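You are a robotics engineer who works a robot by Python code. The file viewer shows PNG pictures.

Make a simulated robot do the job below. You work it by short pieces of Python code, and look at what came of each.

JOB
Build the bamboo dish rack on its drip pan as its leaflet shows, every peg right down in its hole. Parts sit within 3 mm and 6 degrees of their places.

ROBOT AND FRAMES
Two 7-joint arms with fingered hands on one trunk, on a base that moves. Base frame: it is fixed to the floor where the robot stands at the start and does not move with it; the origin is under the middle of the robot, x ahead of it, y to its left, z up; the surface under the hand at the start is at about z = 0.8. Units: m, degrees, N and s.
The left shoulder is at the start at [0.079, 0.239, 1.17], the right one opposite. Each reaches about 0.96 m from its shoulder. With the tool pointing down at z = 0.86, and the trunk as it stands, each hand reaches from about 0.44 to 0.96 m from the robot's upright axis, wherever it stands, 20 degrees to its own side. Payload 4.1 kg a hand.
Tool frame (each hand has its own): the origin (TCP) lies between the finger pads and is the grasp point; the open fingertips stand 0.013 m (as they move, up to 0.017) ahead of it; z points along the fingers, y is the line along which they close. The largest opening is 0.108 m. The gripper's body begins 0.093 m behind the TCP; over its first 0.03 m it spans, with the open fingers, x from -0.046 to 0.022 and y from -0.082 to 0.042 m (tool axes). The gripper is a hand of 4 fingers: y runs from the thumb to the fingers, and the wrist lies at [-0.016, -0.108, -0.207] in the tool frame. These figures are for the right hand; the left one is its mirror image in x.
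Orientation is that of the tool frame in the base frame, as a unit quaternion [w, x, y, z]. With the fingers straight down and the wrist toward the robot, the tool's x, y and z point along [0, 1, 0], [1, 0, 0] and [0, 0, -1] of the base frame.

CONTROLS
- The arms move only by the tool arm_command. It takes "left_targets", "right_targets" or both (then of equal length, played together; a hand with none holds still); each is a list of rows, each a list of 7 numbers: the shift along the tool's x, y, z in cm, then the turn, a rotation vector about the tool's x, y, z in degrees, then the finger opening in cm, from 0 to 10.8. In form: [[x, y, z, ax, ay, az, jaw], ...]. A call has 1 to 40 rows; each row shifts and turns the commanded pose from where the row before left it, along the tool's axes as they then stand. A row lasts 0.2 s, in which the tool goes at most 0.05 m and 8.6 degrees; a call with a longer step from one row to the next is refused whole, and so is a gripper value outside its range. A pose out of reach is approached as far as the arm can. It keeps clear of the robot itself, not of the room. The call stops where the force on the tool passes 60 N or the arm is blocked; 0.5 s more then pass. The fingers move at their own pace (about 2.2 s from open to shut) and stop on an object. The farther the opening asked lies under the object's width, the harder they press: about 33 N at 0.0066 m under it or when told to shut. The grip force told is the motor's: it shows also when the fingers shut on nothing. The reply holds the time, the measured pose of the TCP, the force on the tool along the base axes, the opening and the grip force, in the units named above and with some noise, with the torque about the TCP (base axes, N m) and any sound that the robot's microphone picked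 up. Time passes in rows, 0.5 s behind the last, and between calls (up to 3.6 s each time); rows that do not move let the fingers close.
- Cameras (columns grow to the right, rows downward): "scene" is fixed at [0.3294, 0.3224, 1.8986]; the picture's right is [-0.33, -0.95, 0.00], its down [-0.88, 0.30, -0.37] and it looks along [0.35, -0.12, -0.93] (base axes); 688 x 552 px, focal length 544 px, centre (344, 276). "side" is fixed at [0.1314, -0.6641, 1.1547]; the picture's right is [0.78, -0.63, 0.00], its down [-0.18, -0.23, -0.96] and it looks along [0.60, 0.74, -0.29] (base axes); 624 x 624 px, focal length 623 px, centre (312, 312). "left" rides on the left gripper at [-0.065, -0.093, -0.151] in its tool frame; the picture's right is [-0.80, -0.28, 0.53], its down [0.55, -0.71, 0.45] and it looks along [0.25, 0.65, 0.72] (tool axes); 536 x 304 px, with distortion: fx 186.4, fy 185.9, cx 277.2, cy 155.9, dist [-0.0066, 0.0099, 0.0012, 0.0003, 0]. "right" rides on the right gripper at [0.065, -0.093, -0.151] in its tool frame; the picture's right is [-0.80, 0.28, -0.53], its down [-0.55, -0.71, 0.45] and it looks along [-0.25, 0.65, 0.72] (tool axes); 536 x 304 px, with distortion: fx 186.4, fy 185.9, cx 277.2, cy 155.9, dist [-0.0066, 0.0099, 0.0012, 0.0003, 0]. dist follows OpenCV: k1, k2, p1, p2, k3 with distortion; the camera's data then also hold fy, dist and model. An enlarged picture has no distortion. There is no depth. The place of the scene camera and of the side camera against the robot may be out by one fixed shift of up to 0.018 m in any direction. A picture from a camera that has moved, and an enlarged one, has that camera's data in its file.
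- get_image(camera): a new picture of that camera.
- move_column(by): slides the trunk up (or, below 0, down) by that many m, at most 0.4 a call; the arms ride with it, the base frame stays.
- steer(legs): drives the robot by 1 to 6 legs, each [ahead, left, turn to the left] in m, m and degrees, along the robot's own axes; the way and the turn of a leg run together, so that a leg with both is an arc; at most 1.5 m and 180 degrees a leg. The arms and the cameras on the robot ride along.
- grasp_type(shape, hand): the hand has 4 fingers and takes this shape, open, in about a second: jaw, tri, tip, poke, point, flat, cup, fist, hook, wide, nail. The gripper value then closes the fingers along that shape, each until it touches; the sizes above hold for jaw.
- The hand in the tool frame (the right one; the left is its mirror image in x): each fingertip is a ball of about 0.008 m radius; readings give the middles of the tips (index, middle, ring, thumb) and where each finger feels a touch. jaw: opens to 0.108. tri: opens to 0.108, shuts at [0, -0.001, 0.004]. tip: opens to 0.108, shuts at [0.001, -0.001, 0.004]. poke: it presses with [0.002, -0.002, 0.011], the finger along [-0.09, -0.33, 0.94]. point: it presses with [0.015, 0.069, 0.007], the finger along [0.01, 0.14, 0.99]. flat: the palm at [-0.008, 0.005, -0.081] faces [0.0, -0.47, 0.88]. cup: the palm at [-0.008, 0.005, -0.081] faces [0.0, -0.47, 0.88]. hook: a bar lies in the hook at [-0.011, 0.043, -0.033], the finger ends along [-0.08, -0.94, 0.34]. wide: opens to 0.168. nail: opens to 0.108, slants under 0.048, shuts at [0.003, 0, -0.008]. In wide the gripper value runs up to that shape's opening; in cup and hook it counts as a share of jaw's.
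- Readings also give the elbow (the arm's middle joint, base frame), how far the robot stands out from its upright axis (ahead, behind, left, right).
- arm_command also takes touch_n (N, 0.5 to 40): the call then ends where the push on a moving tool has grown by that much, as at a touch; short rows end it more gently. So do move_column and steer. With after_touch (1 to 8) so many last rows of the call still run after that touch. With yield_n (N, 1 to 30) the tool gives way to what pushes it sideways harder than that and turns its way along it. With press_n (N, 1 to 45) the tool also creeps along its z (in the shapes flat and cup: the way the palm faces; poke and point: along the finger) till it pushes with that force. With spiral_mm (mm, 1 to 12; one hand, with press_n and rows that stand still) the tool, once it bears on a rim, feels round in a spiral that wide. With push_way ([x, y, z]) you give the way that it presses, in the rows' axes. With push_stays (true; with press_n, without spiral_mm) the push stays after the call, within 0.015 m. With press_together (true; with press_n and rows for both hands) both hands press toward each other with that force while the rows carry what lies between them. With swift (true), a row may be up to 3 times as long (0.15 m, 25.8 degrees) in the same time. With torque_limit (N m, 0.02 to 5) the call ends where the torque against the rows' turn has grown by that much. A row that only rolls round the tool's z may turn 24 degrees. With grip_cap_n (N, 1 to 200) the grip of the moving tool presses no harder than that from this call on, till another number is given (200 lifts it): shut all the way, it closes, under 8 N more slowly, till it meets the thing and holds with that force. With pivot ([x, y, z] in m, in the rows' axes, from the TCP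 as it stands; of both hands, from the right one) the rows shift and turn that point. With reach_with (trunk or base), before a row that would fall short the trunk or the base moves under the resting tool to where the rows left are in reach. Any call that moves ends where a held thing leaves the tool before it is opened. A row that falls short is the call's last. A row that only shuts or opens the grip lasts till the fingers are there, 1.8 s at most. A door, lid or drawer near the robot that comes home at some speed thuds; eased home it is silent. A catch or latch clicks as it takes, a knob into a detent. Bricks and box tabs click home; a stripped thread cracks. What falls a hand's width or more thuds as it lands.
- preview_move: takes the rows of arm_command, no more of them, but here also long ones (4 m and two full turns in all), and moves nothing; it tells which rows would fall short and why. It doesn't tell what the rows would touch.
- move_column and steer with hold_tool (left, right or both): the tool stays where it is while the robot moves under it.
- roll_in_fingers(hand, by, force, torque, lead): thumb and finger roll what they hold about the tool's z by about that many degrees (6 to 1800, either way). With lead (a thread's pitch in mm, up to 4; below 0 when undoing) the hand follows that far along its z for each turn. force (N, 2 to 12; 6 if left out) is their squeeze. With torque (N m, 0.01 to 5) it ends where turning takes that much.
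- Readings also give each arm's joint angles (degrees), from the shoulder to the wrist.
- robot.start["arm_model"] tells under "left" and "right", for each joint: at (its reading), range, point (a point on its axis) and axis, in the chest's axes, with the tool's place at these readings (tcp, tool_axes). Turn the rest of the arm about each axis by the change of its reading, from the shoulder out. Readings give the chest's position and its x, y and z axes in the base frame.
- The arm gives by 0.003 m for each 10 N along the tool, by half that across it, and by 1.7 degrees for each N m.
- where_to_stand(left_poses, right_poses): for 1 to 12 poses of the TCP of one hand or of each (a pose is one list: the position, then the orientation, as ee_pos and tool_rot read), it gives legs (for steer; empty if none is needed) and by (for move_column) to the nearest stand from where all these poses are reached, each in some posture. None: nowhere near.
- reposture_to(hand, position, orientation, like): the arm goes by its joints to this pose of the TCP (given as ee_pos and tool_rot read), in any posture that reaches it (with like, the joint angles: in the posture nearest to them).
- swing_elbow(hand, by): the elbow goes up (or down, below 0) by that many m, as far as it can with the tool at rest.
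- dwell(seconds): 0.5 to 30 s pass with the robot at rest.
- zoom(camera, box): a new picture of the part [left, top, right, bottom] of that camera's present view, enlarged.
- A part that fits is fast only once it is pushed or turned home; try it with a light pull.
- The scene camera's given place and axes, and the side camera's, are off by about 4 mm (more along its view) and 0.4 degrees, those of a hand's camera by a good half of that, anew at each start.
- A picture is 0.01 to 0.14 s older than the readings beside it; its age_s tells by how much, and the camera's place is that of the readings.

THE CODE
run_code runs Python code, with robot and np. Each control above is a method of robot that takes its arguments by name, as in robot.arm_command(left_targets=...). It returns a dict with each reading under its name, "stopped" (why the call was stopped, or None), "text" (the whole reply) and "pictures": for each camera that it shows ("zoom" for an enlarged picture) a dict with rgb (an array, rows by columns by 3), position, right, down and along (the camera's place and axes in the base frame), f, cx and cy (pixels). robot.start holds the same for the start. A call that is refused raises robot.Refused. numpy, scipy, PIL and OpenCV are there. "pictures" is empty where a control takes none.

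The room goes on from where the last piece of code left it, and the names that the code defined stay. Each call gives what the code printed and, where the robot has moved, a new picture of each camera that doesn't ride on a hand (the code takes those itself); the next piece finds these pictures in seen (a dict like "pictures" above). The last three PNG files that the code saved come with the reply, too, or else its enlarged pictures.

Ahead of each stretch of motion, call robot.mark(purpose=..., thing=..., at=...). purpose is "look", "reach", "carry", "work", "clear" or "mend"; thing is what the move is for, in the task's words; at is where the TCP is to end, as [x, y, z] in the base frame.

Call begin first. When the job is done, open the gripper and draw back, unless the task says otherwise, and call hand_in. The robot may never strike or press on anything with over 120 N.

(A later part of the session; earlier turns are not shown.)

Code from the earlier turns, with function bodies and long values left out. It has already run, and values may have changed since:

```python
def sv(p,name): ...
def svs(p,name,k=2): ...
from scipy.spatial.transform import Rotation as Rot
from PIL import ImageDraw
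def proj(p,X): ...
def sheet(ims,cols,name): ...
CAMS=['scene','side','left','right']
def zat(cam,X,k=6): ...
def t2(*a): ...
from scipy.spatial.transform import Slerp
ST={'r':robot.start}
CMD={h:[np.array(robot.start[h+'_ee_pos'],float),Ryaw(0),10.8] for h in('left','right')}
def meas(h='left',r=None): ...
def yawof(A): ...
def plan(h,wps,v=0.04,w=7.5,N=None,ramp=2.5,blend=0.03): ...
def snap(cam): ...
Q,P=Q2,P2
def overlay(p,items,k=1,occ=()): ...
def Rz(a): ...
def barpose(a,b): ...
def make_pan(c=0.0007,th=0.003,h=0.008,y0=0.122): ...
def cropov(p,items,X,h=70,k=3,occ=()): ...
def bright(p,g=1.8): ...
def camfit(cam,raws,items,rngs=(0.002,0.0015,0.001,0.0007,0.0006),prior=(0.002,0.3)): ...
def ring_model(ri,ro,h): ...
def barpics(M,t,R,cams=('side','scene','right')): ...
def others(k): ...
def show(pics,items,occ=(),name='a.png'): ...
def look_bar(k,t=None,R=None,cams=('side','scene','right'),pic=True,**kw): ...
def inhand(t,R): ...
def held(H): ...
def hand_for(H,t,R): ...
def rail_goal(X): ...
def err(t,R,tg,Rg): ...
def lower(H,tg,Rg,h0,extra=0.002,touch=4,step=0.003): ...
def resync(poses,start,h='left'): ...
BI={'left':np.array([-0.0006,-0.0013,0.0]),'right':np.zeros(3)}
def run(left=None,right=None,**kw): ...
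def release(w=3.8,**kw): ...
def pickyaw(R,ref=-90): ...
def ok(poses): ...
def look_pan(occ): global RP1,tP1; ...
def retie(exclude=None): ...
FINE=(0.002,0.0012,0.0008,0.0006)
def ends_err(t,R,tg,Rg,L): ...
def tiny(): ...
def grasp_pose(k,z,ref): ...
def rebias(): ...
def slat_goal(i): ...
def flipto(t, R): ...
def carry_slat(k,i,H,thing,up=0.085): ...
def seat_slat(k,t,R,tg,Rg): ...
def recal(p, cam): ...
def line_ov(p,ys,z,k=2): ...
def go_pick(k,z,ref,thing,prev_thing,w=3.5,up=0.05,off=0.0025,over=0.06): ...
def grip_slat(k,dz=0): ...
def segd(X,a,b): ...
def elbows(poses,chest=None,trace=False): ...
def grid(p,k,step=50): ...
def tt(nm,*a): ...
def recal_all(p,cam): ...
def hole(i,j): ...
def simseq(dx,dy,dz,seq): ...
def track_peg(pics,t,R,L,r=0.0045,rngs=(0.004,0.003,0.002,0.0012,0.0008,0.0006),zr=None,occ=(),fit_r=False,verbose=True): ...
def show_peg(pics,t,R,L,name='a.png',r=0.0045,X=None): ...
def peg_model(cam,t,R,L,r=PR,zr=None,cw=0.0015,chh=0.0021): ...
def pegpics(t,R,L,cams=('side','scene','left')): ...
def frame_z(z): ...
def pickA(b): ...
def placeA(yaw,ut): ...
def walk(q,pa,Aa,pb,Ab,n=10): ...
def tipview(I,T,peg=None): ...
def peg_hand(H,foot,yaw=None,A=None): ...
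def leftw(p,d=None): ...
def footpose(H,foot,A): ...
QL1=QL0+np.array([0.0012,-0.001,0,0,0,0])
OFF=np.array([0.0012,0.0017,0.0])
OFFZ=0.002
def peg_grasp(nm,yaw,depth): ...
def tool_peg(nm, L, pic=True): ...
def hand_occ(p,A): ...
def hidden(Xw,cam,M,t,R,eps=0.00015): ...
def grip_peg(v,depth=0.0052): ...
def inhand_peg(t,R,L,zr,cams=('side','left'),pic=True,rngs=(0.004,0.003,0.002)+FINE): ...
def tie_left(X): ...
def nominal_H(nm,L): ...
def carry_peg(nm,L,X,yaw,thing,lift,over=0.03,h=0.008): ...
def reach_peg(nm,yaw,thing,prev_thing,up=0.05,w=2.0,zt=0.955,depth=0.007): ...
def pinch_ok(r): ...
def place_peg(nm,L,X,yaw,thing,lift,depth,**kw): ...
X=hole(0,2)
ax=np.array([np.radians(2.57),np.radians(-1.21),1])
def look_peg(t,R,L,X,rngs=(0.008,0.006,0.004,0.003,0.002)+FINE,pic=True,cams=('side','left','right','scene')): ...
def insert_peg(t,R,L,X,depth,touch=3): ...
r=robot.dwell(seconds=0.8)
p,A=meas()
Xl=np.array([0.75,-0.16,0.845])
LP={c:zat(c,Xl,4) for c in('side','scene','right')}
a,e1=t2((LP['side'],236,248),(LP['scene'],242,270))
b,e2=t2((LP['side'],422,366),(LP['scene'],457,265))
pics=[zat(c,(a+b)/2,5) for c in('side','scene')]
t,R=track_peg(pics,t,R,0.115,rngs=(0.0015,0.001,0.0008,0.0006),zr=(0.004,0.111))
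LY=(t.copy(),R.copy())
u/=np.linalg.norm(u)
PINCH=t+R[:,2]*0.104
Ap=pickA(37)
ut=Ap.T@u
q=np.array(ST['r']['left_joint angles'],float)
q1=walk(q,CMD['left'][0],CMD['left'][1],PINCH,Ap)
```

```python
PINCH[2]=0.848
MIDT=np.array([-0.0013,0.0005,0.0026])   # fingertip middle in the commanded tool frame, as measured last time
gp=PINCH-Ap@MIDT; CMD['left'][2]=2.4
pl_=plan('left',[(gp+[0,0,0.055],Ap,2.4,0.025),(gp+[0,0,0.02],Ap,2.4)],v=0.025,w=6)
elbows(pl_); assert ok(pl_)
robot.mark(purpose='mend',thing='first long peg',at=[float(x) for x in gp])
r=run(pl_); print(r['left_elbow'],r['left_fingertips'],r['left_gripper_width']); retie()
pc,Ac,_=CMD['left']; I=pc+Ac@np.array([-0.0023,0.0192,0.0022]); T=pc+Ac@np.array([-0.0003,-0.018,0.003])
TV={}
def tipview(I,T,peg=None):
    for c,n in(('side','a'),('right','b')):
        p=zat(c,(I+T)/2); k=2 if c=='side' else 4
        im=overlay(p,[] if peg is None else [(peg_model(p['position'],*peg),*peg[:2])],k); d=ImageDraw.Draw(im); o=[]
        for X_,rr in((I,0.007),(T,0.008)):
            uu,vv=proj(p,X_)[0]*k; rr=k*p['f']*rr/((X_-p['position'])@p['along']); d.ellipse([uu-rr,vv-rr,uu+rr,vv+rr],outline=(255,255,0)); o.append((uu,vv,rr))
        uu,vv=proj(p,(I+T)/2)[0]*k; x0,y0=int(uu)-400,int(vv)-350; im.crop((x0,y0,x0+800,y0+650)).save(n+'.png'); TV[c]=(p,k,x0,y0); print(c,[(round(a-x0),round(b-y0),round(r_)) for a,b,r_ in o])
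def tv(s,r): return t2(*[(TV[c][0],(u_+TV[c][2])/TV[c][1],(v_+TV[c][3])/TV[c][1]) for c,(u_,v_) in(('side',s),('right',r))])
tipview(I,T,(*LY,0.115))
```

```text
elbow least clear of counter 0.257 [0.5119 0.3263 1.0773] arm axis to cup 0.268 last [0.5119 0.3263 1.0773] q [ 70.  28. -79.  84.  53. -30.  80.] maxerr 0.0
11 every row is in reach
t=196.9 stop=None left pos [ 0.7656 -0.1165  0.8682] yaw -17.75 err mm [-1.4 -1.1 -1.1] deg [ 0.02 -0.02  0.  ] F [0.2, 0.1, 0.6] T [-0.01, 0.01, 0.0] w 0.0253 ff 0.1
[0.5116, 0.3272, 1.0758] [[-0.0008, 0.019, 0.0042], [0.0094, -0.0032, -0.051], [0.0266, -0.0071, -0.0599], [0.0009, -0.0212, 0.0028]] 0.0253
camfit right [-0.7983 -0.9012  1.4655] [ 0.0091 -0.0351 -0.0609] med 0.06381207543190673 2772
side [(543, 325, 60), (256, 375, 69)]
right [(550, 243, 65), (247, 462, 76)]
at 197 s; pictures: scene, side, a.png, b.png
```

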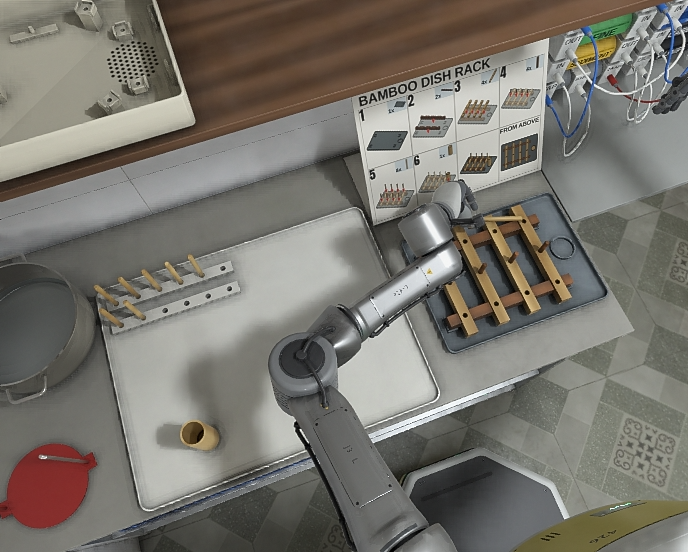

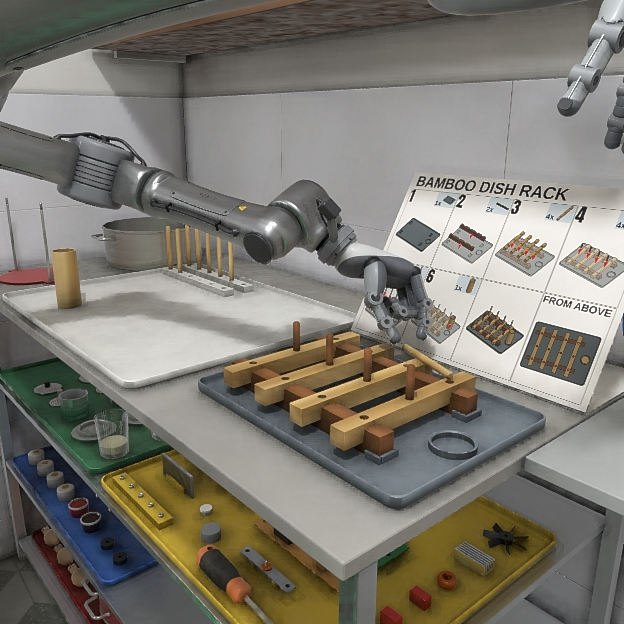

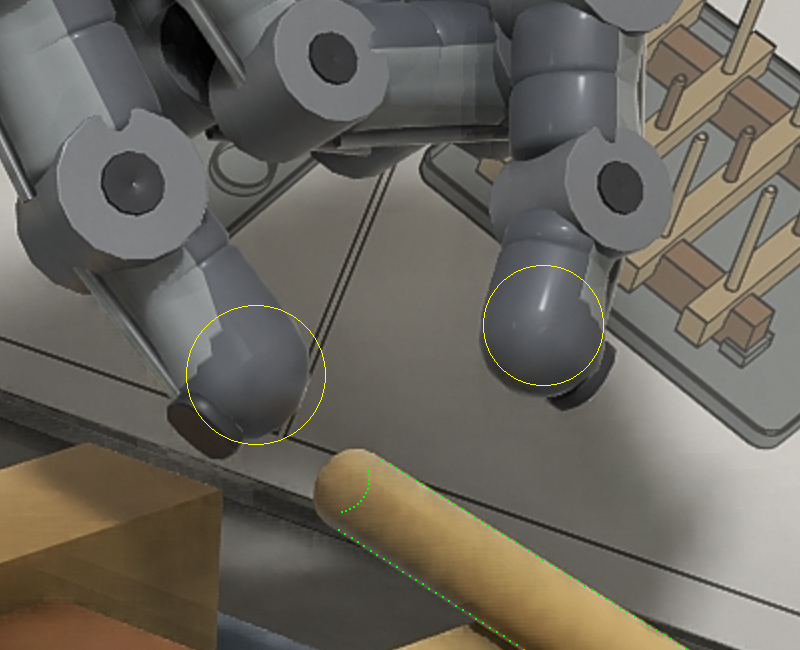

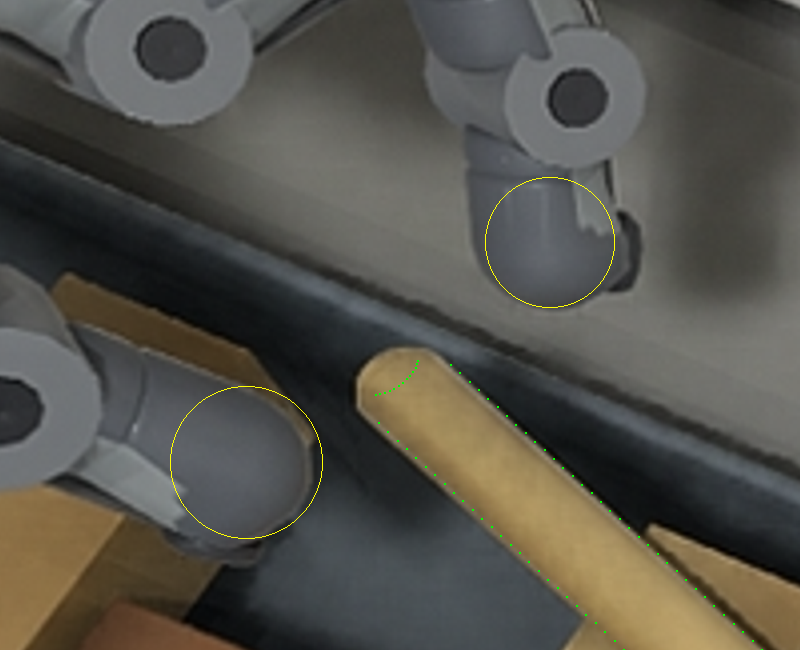

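```python
I,e1=tv((543,334),(541,245)); T,e2=tv((240,371),(236,463)); print(I,e1,T,e2)
mid=(I+T)/2+Ac[:,1]*0.0005; print('mid-pinch',(mid-PINCH)*1000)
gp=pc+(PINCH-[0,0,0.0005]-mid)
r=run(plan('left',[(gp+[0,0,0.010],Ap,2.4,0.005),(gp,Ap,2.4)],v=0.008),touch_n=3); print(r['left_fingertips'])
retie(); I,T=I+gp-pc,T+gp-pc; print(I,T); tipview(I,T,(*LY,0.115))
```

```text
[ 0.7842 -0.1236  0.8679] [0.56 0.56] [ 0.7484 -0.1106  0.8673] [0.48 0.48]
mid-pinch [ 0.1421  0.7405 19.5702]
t=198.5 stop=None left pos [ 0.7666 -0.1184  0.8495] yaw -17.75 err mm [-0.2 -2.3  0.3] deg [ 0.02 -0.02  0.  ] F [-0.5, 0.2, -0.2] T [-0.02, 0.01, 0.01] w 0.0253 ff 0.0
[[-0.0008, 0.019, 0.0042], [0.0094, -0.0032, -0.051], [0.0266, -0.0071, -0.0599], [0.0009, -0.0212, 0.0028]]
camfit right [-0.8627 -0.8172  1.3267] [ 0.0173 -0.0304 -0.0614] med 0.06376203537799376 2799
[ 0.7841 -0.1243  0.8478] [ 0.7482 -0.1114  0.8472]
side [(546, 330, 60), (254, 372, 69)]
right [(549, 245, 62), (246, 458, 73)]
at 198 s; pictures: scene, side, a.png, b.png
```

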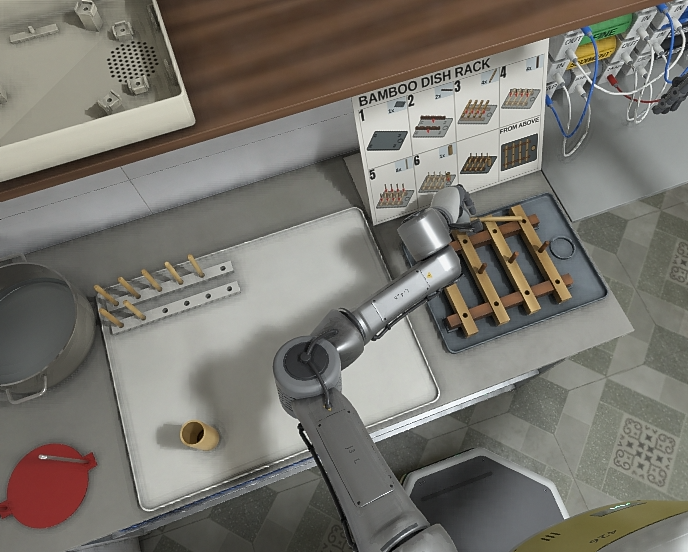

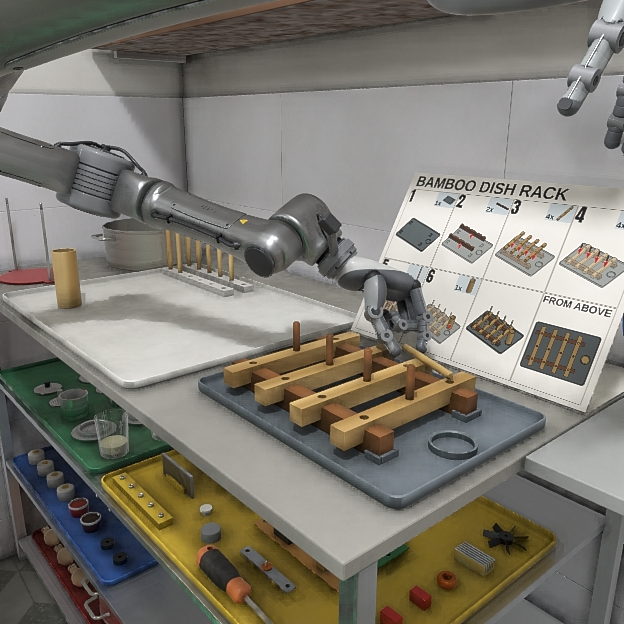

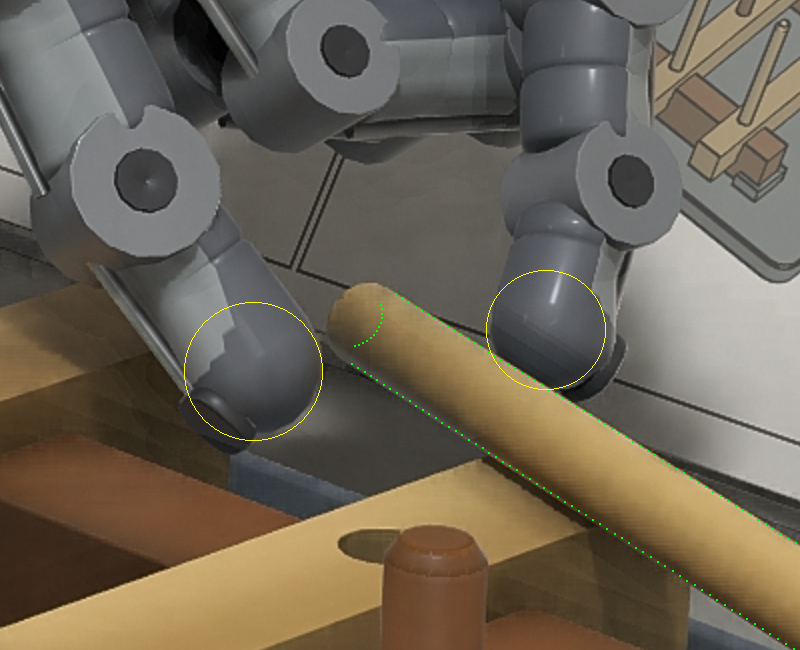

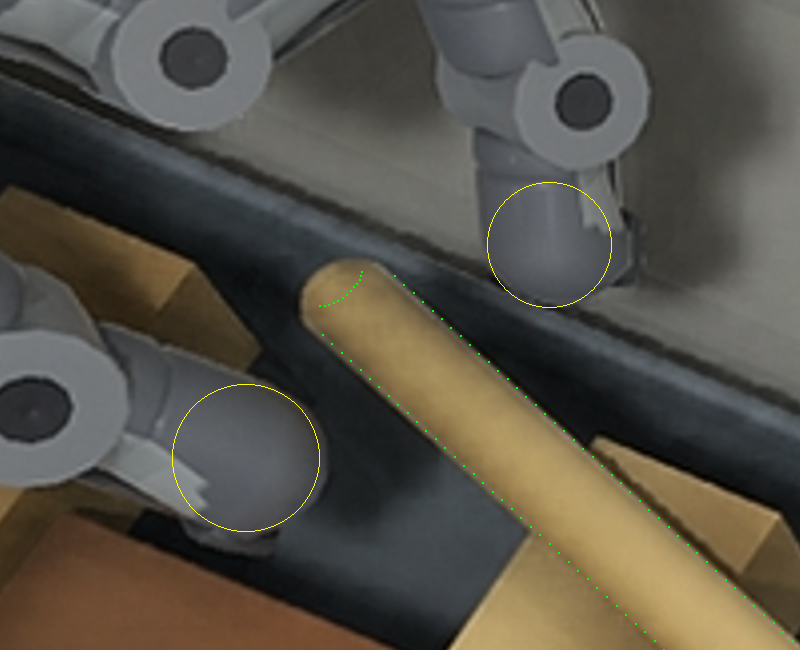

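```python
gp=gp+[0,0,-0.0004]
r=run([(gp,Ap,2.0),(gp,Ap,0.0)],grip_cap_n=4.5); print(r['left_fingertips'])
def lateral(r,ax_tool):
    n=np.cross([0,1.,0],ax_tool); n/=np.linalg.norm(n); tc=r['left_touch']; f=np.array(r['left_fingertips'])
    c=(np.array(tc[0])+np.array(tc[3]))/2; print('contact offset from pinch line mm: vs nominal %.2f, vs tips %.2f'%((c-[-0.0009,0,0.0037])@n*1000,(c-(f[0]+f[3])/2)@n*1000)); return (c-[-0.0009,0,0.0037])@n
lateral(r,ut)
retie(); t,R=LY; pics=[zat(c,t+R[:,2]*0.06,5) for c in('side','right','scene')]
t,R=track_peg(pics,t,R,0.115,rngs=(0.003,0.002,0.001,0.0008,0.0006),zr=(0.004,0.092))
tipview(PINCH+Ap[:,1]*0.0105,PINCH-Ap[:,1]*0.0115,(t,R,0.115))
```

```text
t=200.4 stop=None left pos [ 0.7659 -0.1179  0.8483] yaw -17.91 err mm [-0.9 -1.8 -0.5] deg [ 0.01 -0.07 -0.15] F [0.5, 0.0, 0.7] T [-0.01, -0.03, 0.02] w 0.0038 ff 4.6
   | left_touch: [[-0.0009, 0.0026, 0.0047], -, -, [-0.0014, -0.0055, 0.0035]]
[[-0.0013, 0.009, 0.005], [0.0093, -0.0035, -0.0541], [0.0265, -0.0066, -0.0615], [0.0005, -0.0129, 0.0039]]
contact offset from pinch line mm: vs nominal 0.17, vs tips -0.73
camfit right [-0.9577 -0.8552  1.2853] [ 0.015  -0.0239 -0.0648] med 0.062144761278396146 2754
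peg foot [ 0.7334 -0.2276  0.8432] top [ 0.7627 -0.1167  0.8517] lean deg [14.6  55.24] r 4.85 [(65, 0.13), (67, 0.45), (39, 0.47)]
side [(483, 339, 60), (317, 363, 69)]
right [(485, 288, 63), (314, 415, 73)]
at 200 s; pictures: scene, side, a.png, b.png
```

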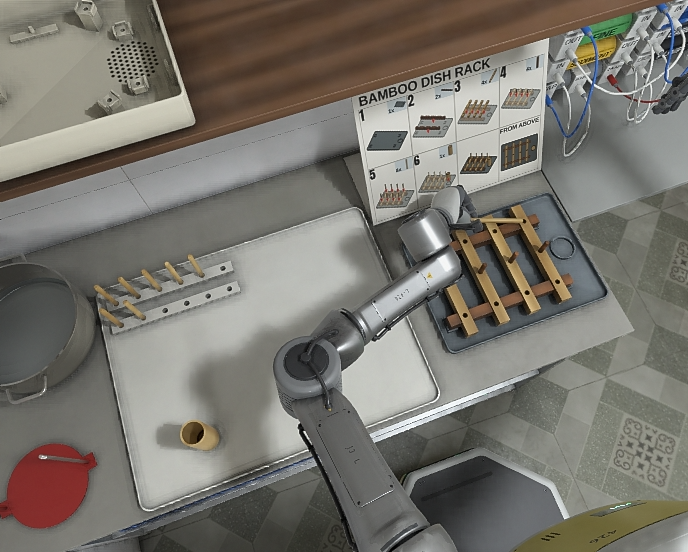

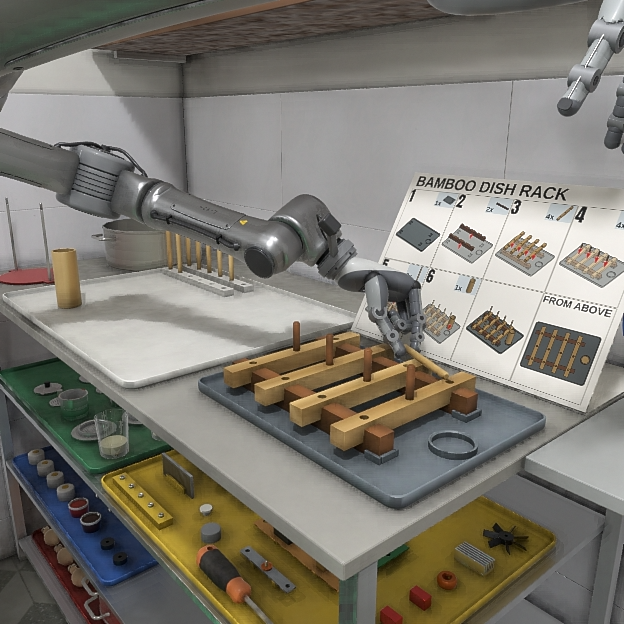

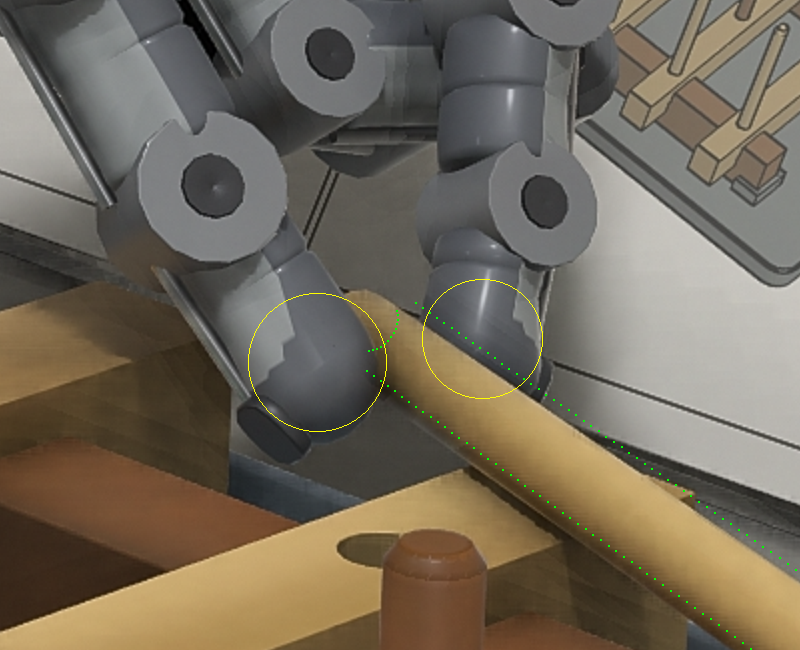

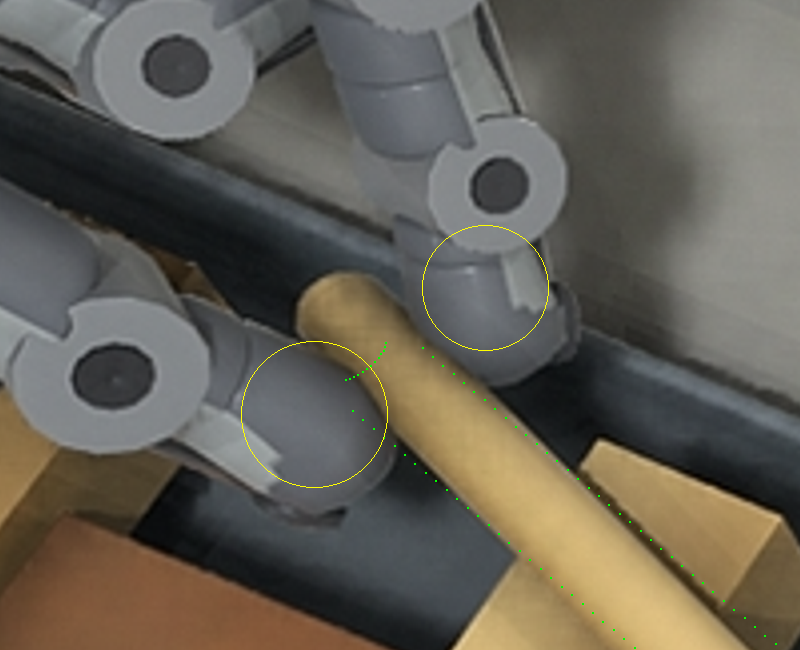

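```python
best=None
for dyaw in(-3,-5,-7):
    R0=Rz(dyaw)@LY[1]; t0=PINCH-Ap[:,1]*0.002-R0[:,2]*0.104
    t,R=track_peg(pics,t0,R0,0.115,rngs=(0.003,0.002,0.001,0.0008,0.0006),zr=(0.004,0.092))
a,e1=tv((350,316),(322,297)); print('top end',a,e1)
I,e1=tv((481,349),(487,322)); T,e2=tv((308,372),(322,440)); print(I,e1,T,e2)
m=T+(I-T)*0.52; d=m-t; print('pinch line minus axis mm',(d-(d@R[:,2])*R[:,2])*1000,'along',d@R[:,2])
tipview(I,T,(t,R,0.115))
```

```text
peg foot [ 0.729  -0.2163  0.8482] top [ 0.7681 -0.1082  0.8481] lean deg [19.52 53.87] r 4.85 [(116, 0.09), (118, 0.05), (112, 0.11)]
peg foot [ 0.7231 -0.2169  0.8523] top [ 0.7691 -0.1116  0.8466] lean deg [22.94 52.43] r 4.85 [(118, 0.05), (77, 0.35), (84, 0.55)]
peg foot [ 0.7157 -0.2195  0.85  ] top [ 0.7684 -0.1173  0.8476] lean deg [26.24 50.92] r 4.85 [(84, 0.24), (61, 0.42), (81, 0.42)]
top end [ 0.7678 -0.108   0.8492] [0.22 0.22]
[ 0.7731 -0.124   0.8484] [0.11 0.11] [ 0.7532 -0.1162  0.8477] [0.61 0.61]
pinch line minus axis mm [-2.6088  1.3528  0.3496] along 0.11015624716211729
side [(484, 338, 60), (317, 363, 69)]
right [(486, 292, 63), (314, 410, 73)]
at 200 s; pictures: a.png, b.png
```

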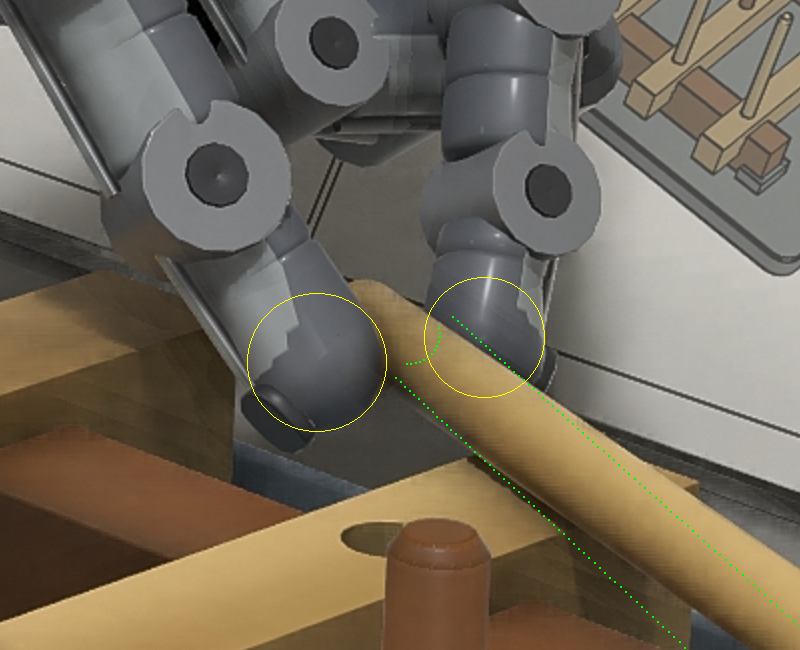

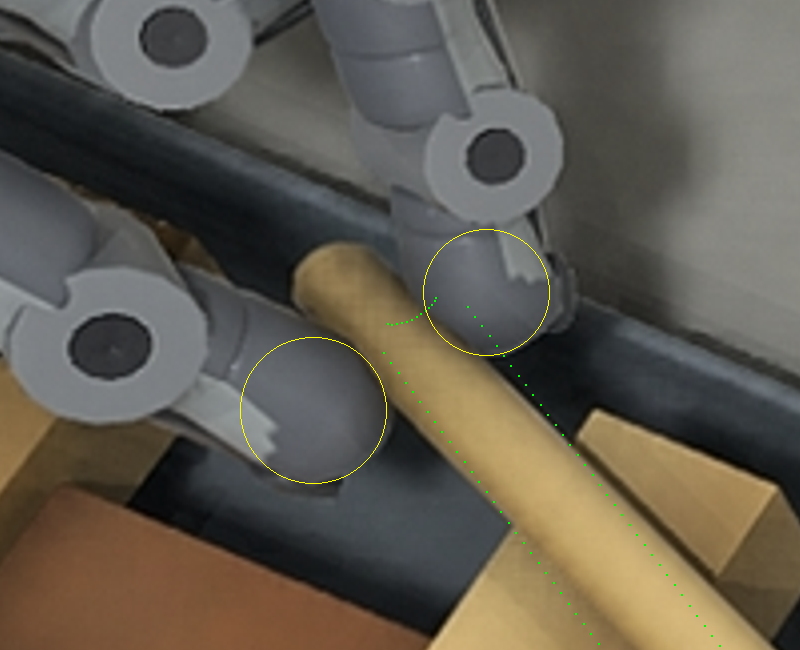

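```python
R0=Rz(-3)@LY[1]; t,R=track_peg(pics,PINCH-Ap[:,1]*0.002-R0[:,2]*0.104,R0,0.115,rngs=(0.003,0.002,0.001,0.0008,0.0006),zr=(0.004,0.092))
assert abs(t[0]-0.729)<0.001
H=inhand(t,R); X=hole(0,2); ph,Ah=peg_hand(H,X+[0,0,0.010],-62); p0,A0,_=CMD['left']; print(ph)
sl=Slerp([0,1],Rot.from_matrix([A0,Ah]))
pl_=plan('left',[(p0+[0,0,0.035],A0,0,0.02),(p0*0.65+ph*0.35+[0,0,0.07],sl(0.35).as_matrix(),0,0.03),(ph+[0,0,0.012],Ah,0,0.008),(ph,Ah,0)],v=0.03,w=7.5)
print('foot',np.round([ (p+A@H[0])[2] for p,A,_ in pl_],3))
elbows(pl_); assert ok(pl_)
robot.mark(purpose='mend',thing='first long peg',at=[float(x) for x in ph-[0,0,0.042]])
r=run(pl_); print(r['left_elbow'],r['left_fingertips']); lateral(r,ut)
retie(); t,R=held(H); p,A=meas(); occ=hand_occ(p+OFF+[0,0,OFFZ],A); Q['left']=QL1.copy(); snap('left')
pics=[zat('side',t+[0,0,0.055],5),leftw(zat('left',t+[0,0,0.05],2),OFF+[0,0,OFFZ]),zat('scene',t+[0,0,0.055]),zat('right',t+[0,0,0.055],5)]
t,R=track_peg(pics[:2],t,R,0.115,rngs=(0.012,0.008,0.005,0.003,0.002)+FINE,occ=occ); show_peg(pics,t,R,0.115); print('foot err mm',(t-X)*1000)
```

```text
peg foot [ 0.729  -0.2163  0.8482] top [ 0.7681 -0.1082  0.8481] lean deg [19.52 53.87] r 4.85 [(116, 0.09), (118, 0.05), (112, 0.11)]
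[ 0.7291 -0.2226  0.9601]
foot [0.854 0.871 0.885 0.889 0.892 0.896 0.897 0.893 0.887 0.881 0.876 0.871 0.867 0.865 0.864 0.864 0.859 0.853]
elbow least clear of counter 0.247 [0.5081 0.322  1.0668] arm axis to cup 0.266 last [0.5131 0.1195 1.2292] q [ 101.    4. -107.   85.   29.  -65.   55.] maxerr 0.0
18 every row is in reach
t=204.4 stop=None left pos [ 0.728  -0.2252  0.96  ] yaw -62.99 err mm [-1.1 -2.6 -0.1] deg [0.02 0.01 0.08] F [-0.2, 0.1, 0.0] T [0.0, 0.04, -0.02] w 0.0001 ff 4.5
   | left_touch: [[-0.0014, 0.003, 0.0054], -, -, [0.0, -0.0055, 0.0039]]
[0.5113, 0.1226, 1.2294] [[-0.0013, 0.009, 0.005], [0.0084, -0.0034, -0.0615], [0.027, -0.0055, -0.0683], [0.0006, -0.0116, 0.0037]]
contact offset from pinch line mm: vs nominal 0.88, vs tips 0.03
camfit right [-0.8969 -0.9682  1.3408] [-0.004  -0.0259 -0.0682] med 0.07890804641228524 1650
peg foot [ 0.7286 -0.2214  0.8562] top [ 0.7295 -0.2232  0.9711] lean deg [ 0.45 -0.88] r 4.85 [(157, 0.03), (146, 0.14)]
foot err mm [-0.4487 -0.4245 13.1519]
at 204 s; pictures: scene, side, a.png
```

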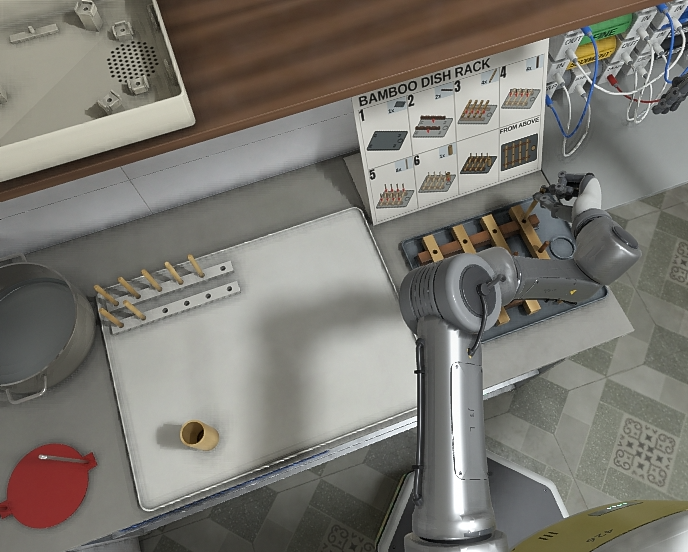

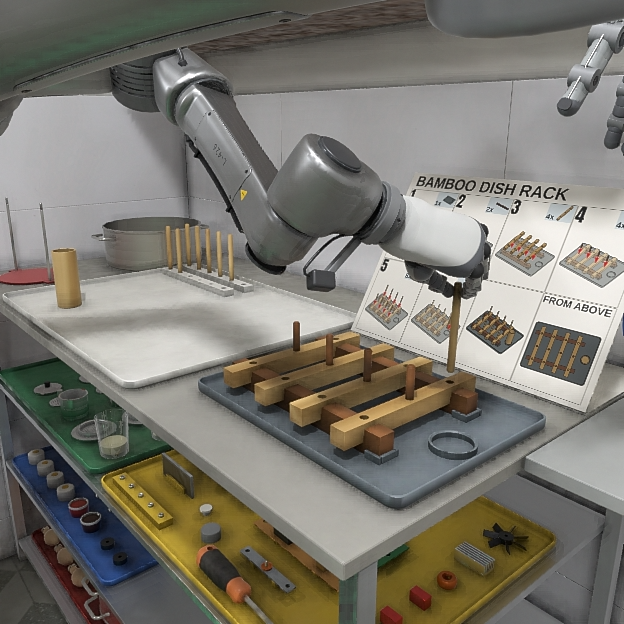

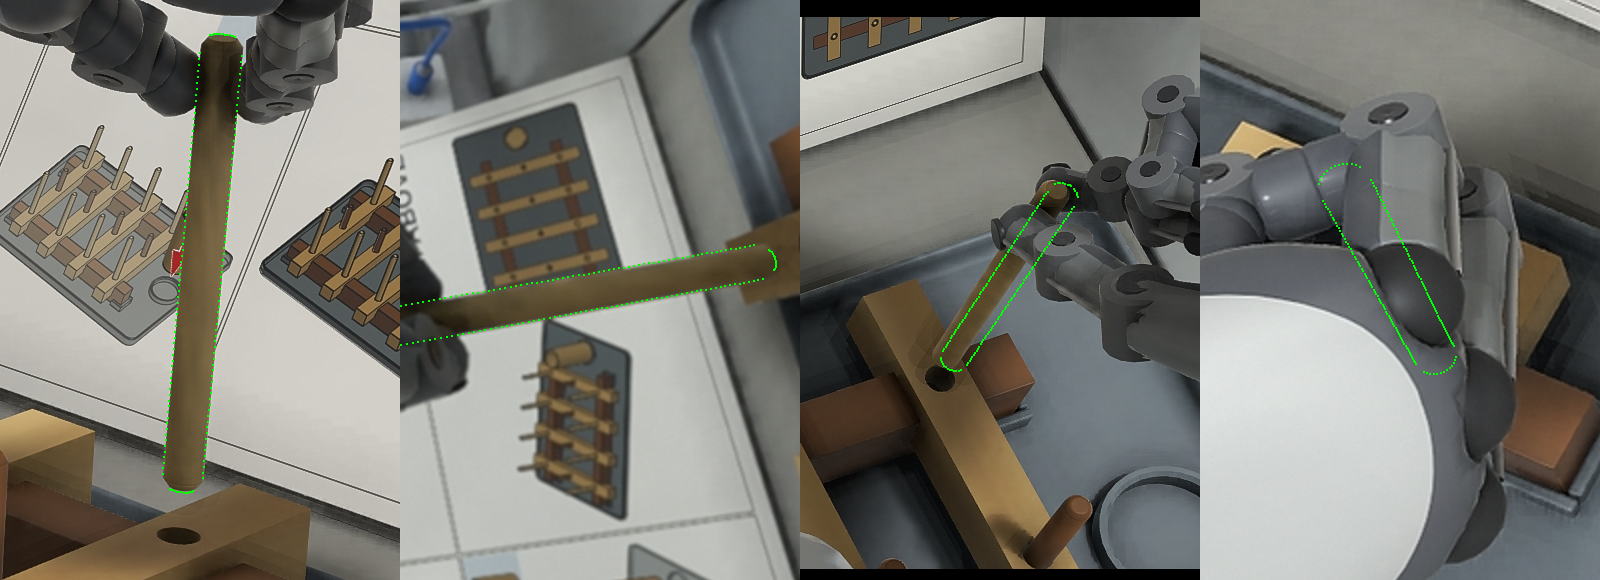

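```python
d=t-pics[0]['position']; d/=np.linalg.norm(d)
t1,R1=track_peg([pics[0],pics[2]],t+d*0.0028,R,0.115,rngs=(0.002,0.0015)+FINE,occ=occ); show_peg(pics[:3],t1,R1,0.115); print('foot err mm',(t1-X)*1000)
```

```text
peg foot [ 0.7312 -0.2195  0.8554] top [ 0.7319 -0.2214  0.9704] lean deg [ 0.36 -0.99] r 4.85 [(154, 0.04), (129, 0.05)]
foot err mm [ 2.0938  1.5461 12.4055]
at 204 s; pictures: a.png
```

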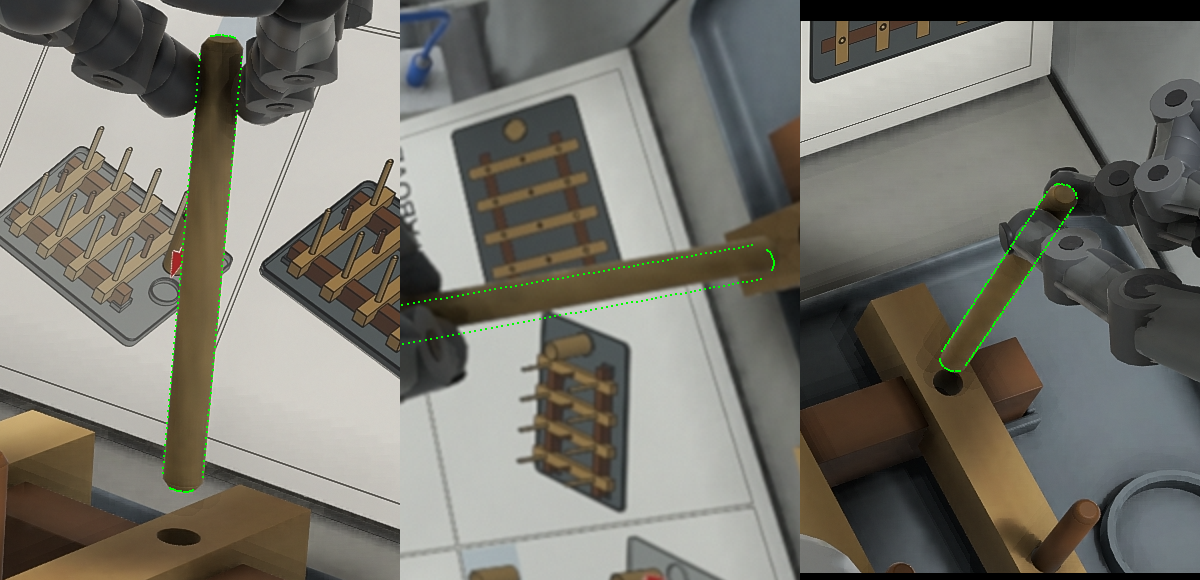

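```python
t,R=t1,R1; H=inhand(t,R); _,Ah=peg_hand(H,X,A=CMD['left'][1])
r=run([footpose(H,X+[0,0,z],Ah) for z in(0.007,0.003)]); lateral(r,ut)
def fixedfit(t,R,L,X,rngs=(0.003,0.002)+FINE):
    p,A=meas(); occ=hand_occ(p+OFF+[0,0,OFFZ],A); pics=[zat('side',t+[0,0,0.055],5),zat('scene',t+[0,0,0.055])]
    t,R=track_peg(pics,t,R,L,rngs=rngs,occ=occ,zr=(0 if t[2]>X[2] else X[2]-t[2]+0.003,L)); show_peg(pics,t,R,L); print('foot err mm',(t-X)*1000); return t,R
t,R=fixedfit(*held(H),0.115,X)
if np.linalg.norm((t-X)[:2])<0.002:
    H=inhand(t-0.2*(t-X)*[1,1,0],R)
    r=run([footpose(H,X+[0,0,z],Ah) for z in [0.0012,-0.0025]+list(np.linspace(-0.007,-0.035,7))],touch_n=2.5)
    dz=CMD['left'][0][2]-footpose(H,X,Ah)[0][2]; print(dz)
    t,R=fixedfit(X+[0,0,dz],np.eye(3),0.115,X,rngs=(0.005,0.003,0.002)+FINE)
```

```text
t=205.1 stop=None left pos [ 0.725  -0.2248  0.9497] yaw -63.07 err mm [-1.3 -2.4 -1. ] deg [ 0.03  0.24 -0.01] F [0.2, -0.3, -0.3] T [0.04, -0.02, 0.0] w 0.0001 ff 4.4
   | left_touch: [[-0.0017, 0.0036, 0.0044], -, -, [-0.0007, -0.0064, 0.0039]]
contact offset from pinch line mm: vs nominal 0.18, vs tips -0.67
peg foot [ 0.7281 -0.2212  0.8457] top [ 0.7289 -0.2211  0.9607] lean deg [0.4  0.07] r 4.85 [(155, 0.05), (128, 0.07)]
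foot err mm [-0.9451 -0.2205  2.7448]
t=207.5 stop=stopped in row 9 (left hand): the force on the tool changed by as much as was asked; the commanded pose now lies on the row's line, as far along as the tool got left pos [ 0.7257 -0.2243  0.918 ] yaw -63.07 err mm [-1.4 -2.1  5.1] deg [ 0.03  0.24 -0.01] F [-0.2, -0.2, -0.4] T [0.02, 0.0, 0.01] w 0.0001 ff 4.1
   | left_touch: [[-0.001, 0.0032, 0.005], -, -, [0.0001, -0.0063, 0.0036]]
-0.029349619122089665
peg foot [ 0.7283 -0.2211  0.8182] top [ 0.7291 -0.2204  0.9332] lean deg [0.42 0.34] r 4.85 [(85, 0.04), (75, 0.08)]
foot err mm [ -0.7721  -0.0497 -24.8261]
at 208 s; pictures: scene, side, a.png
```

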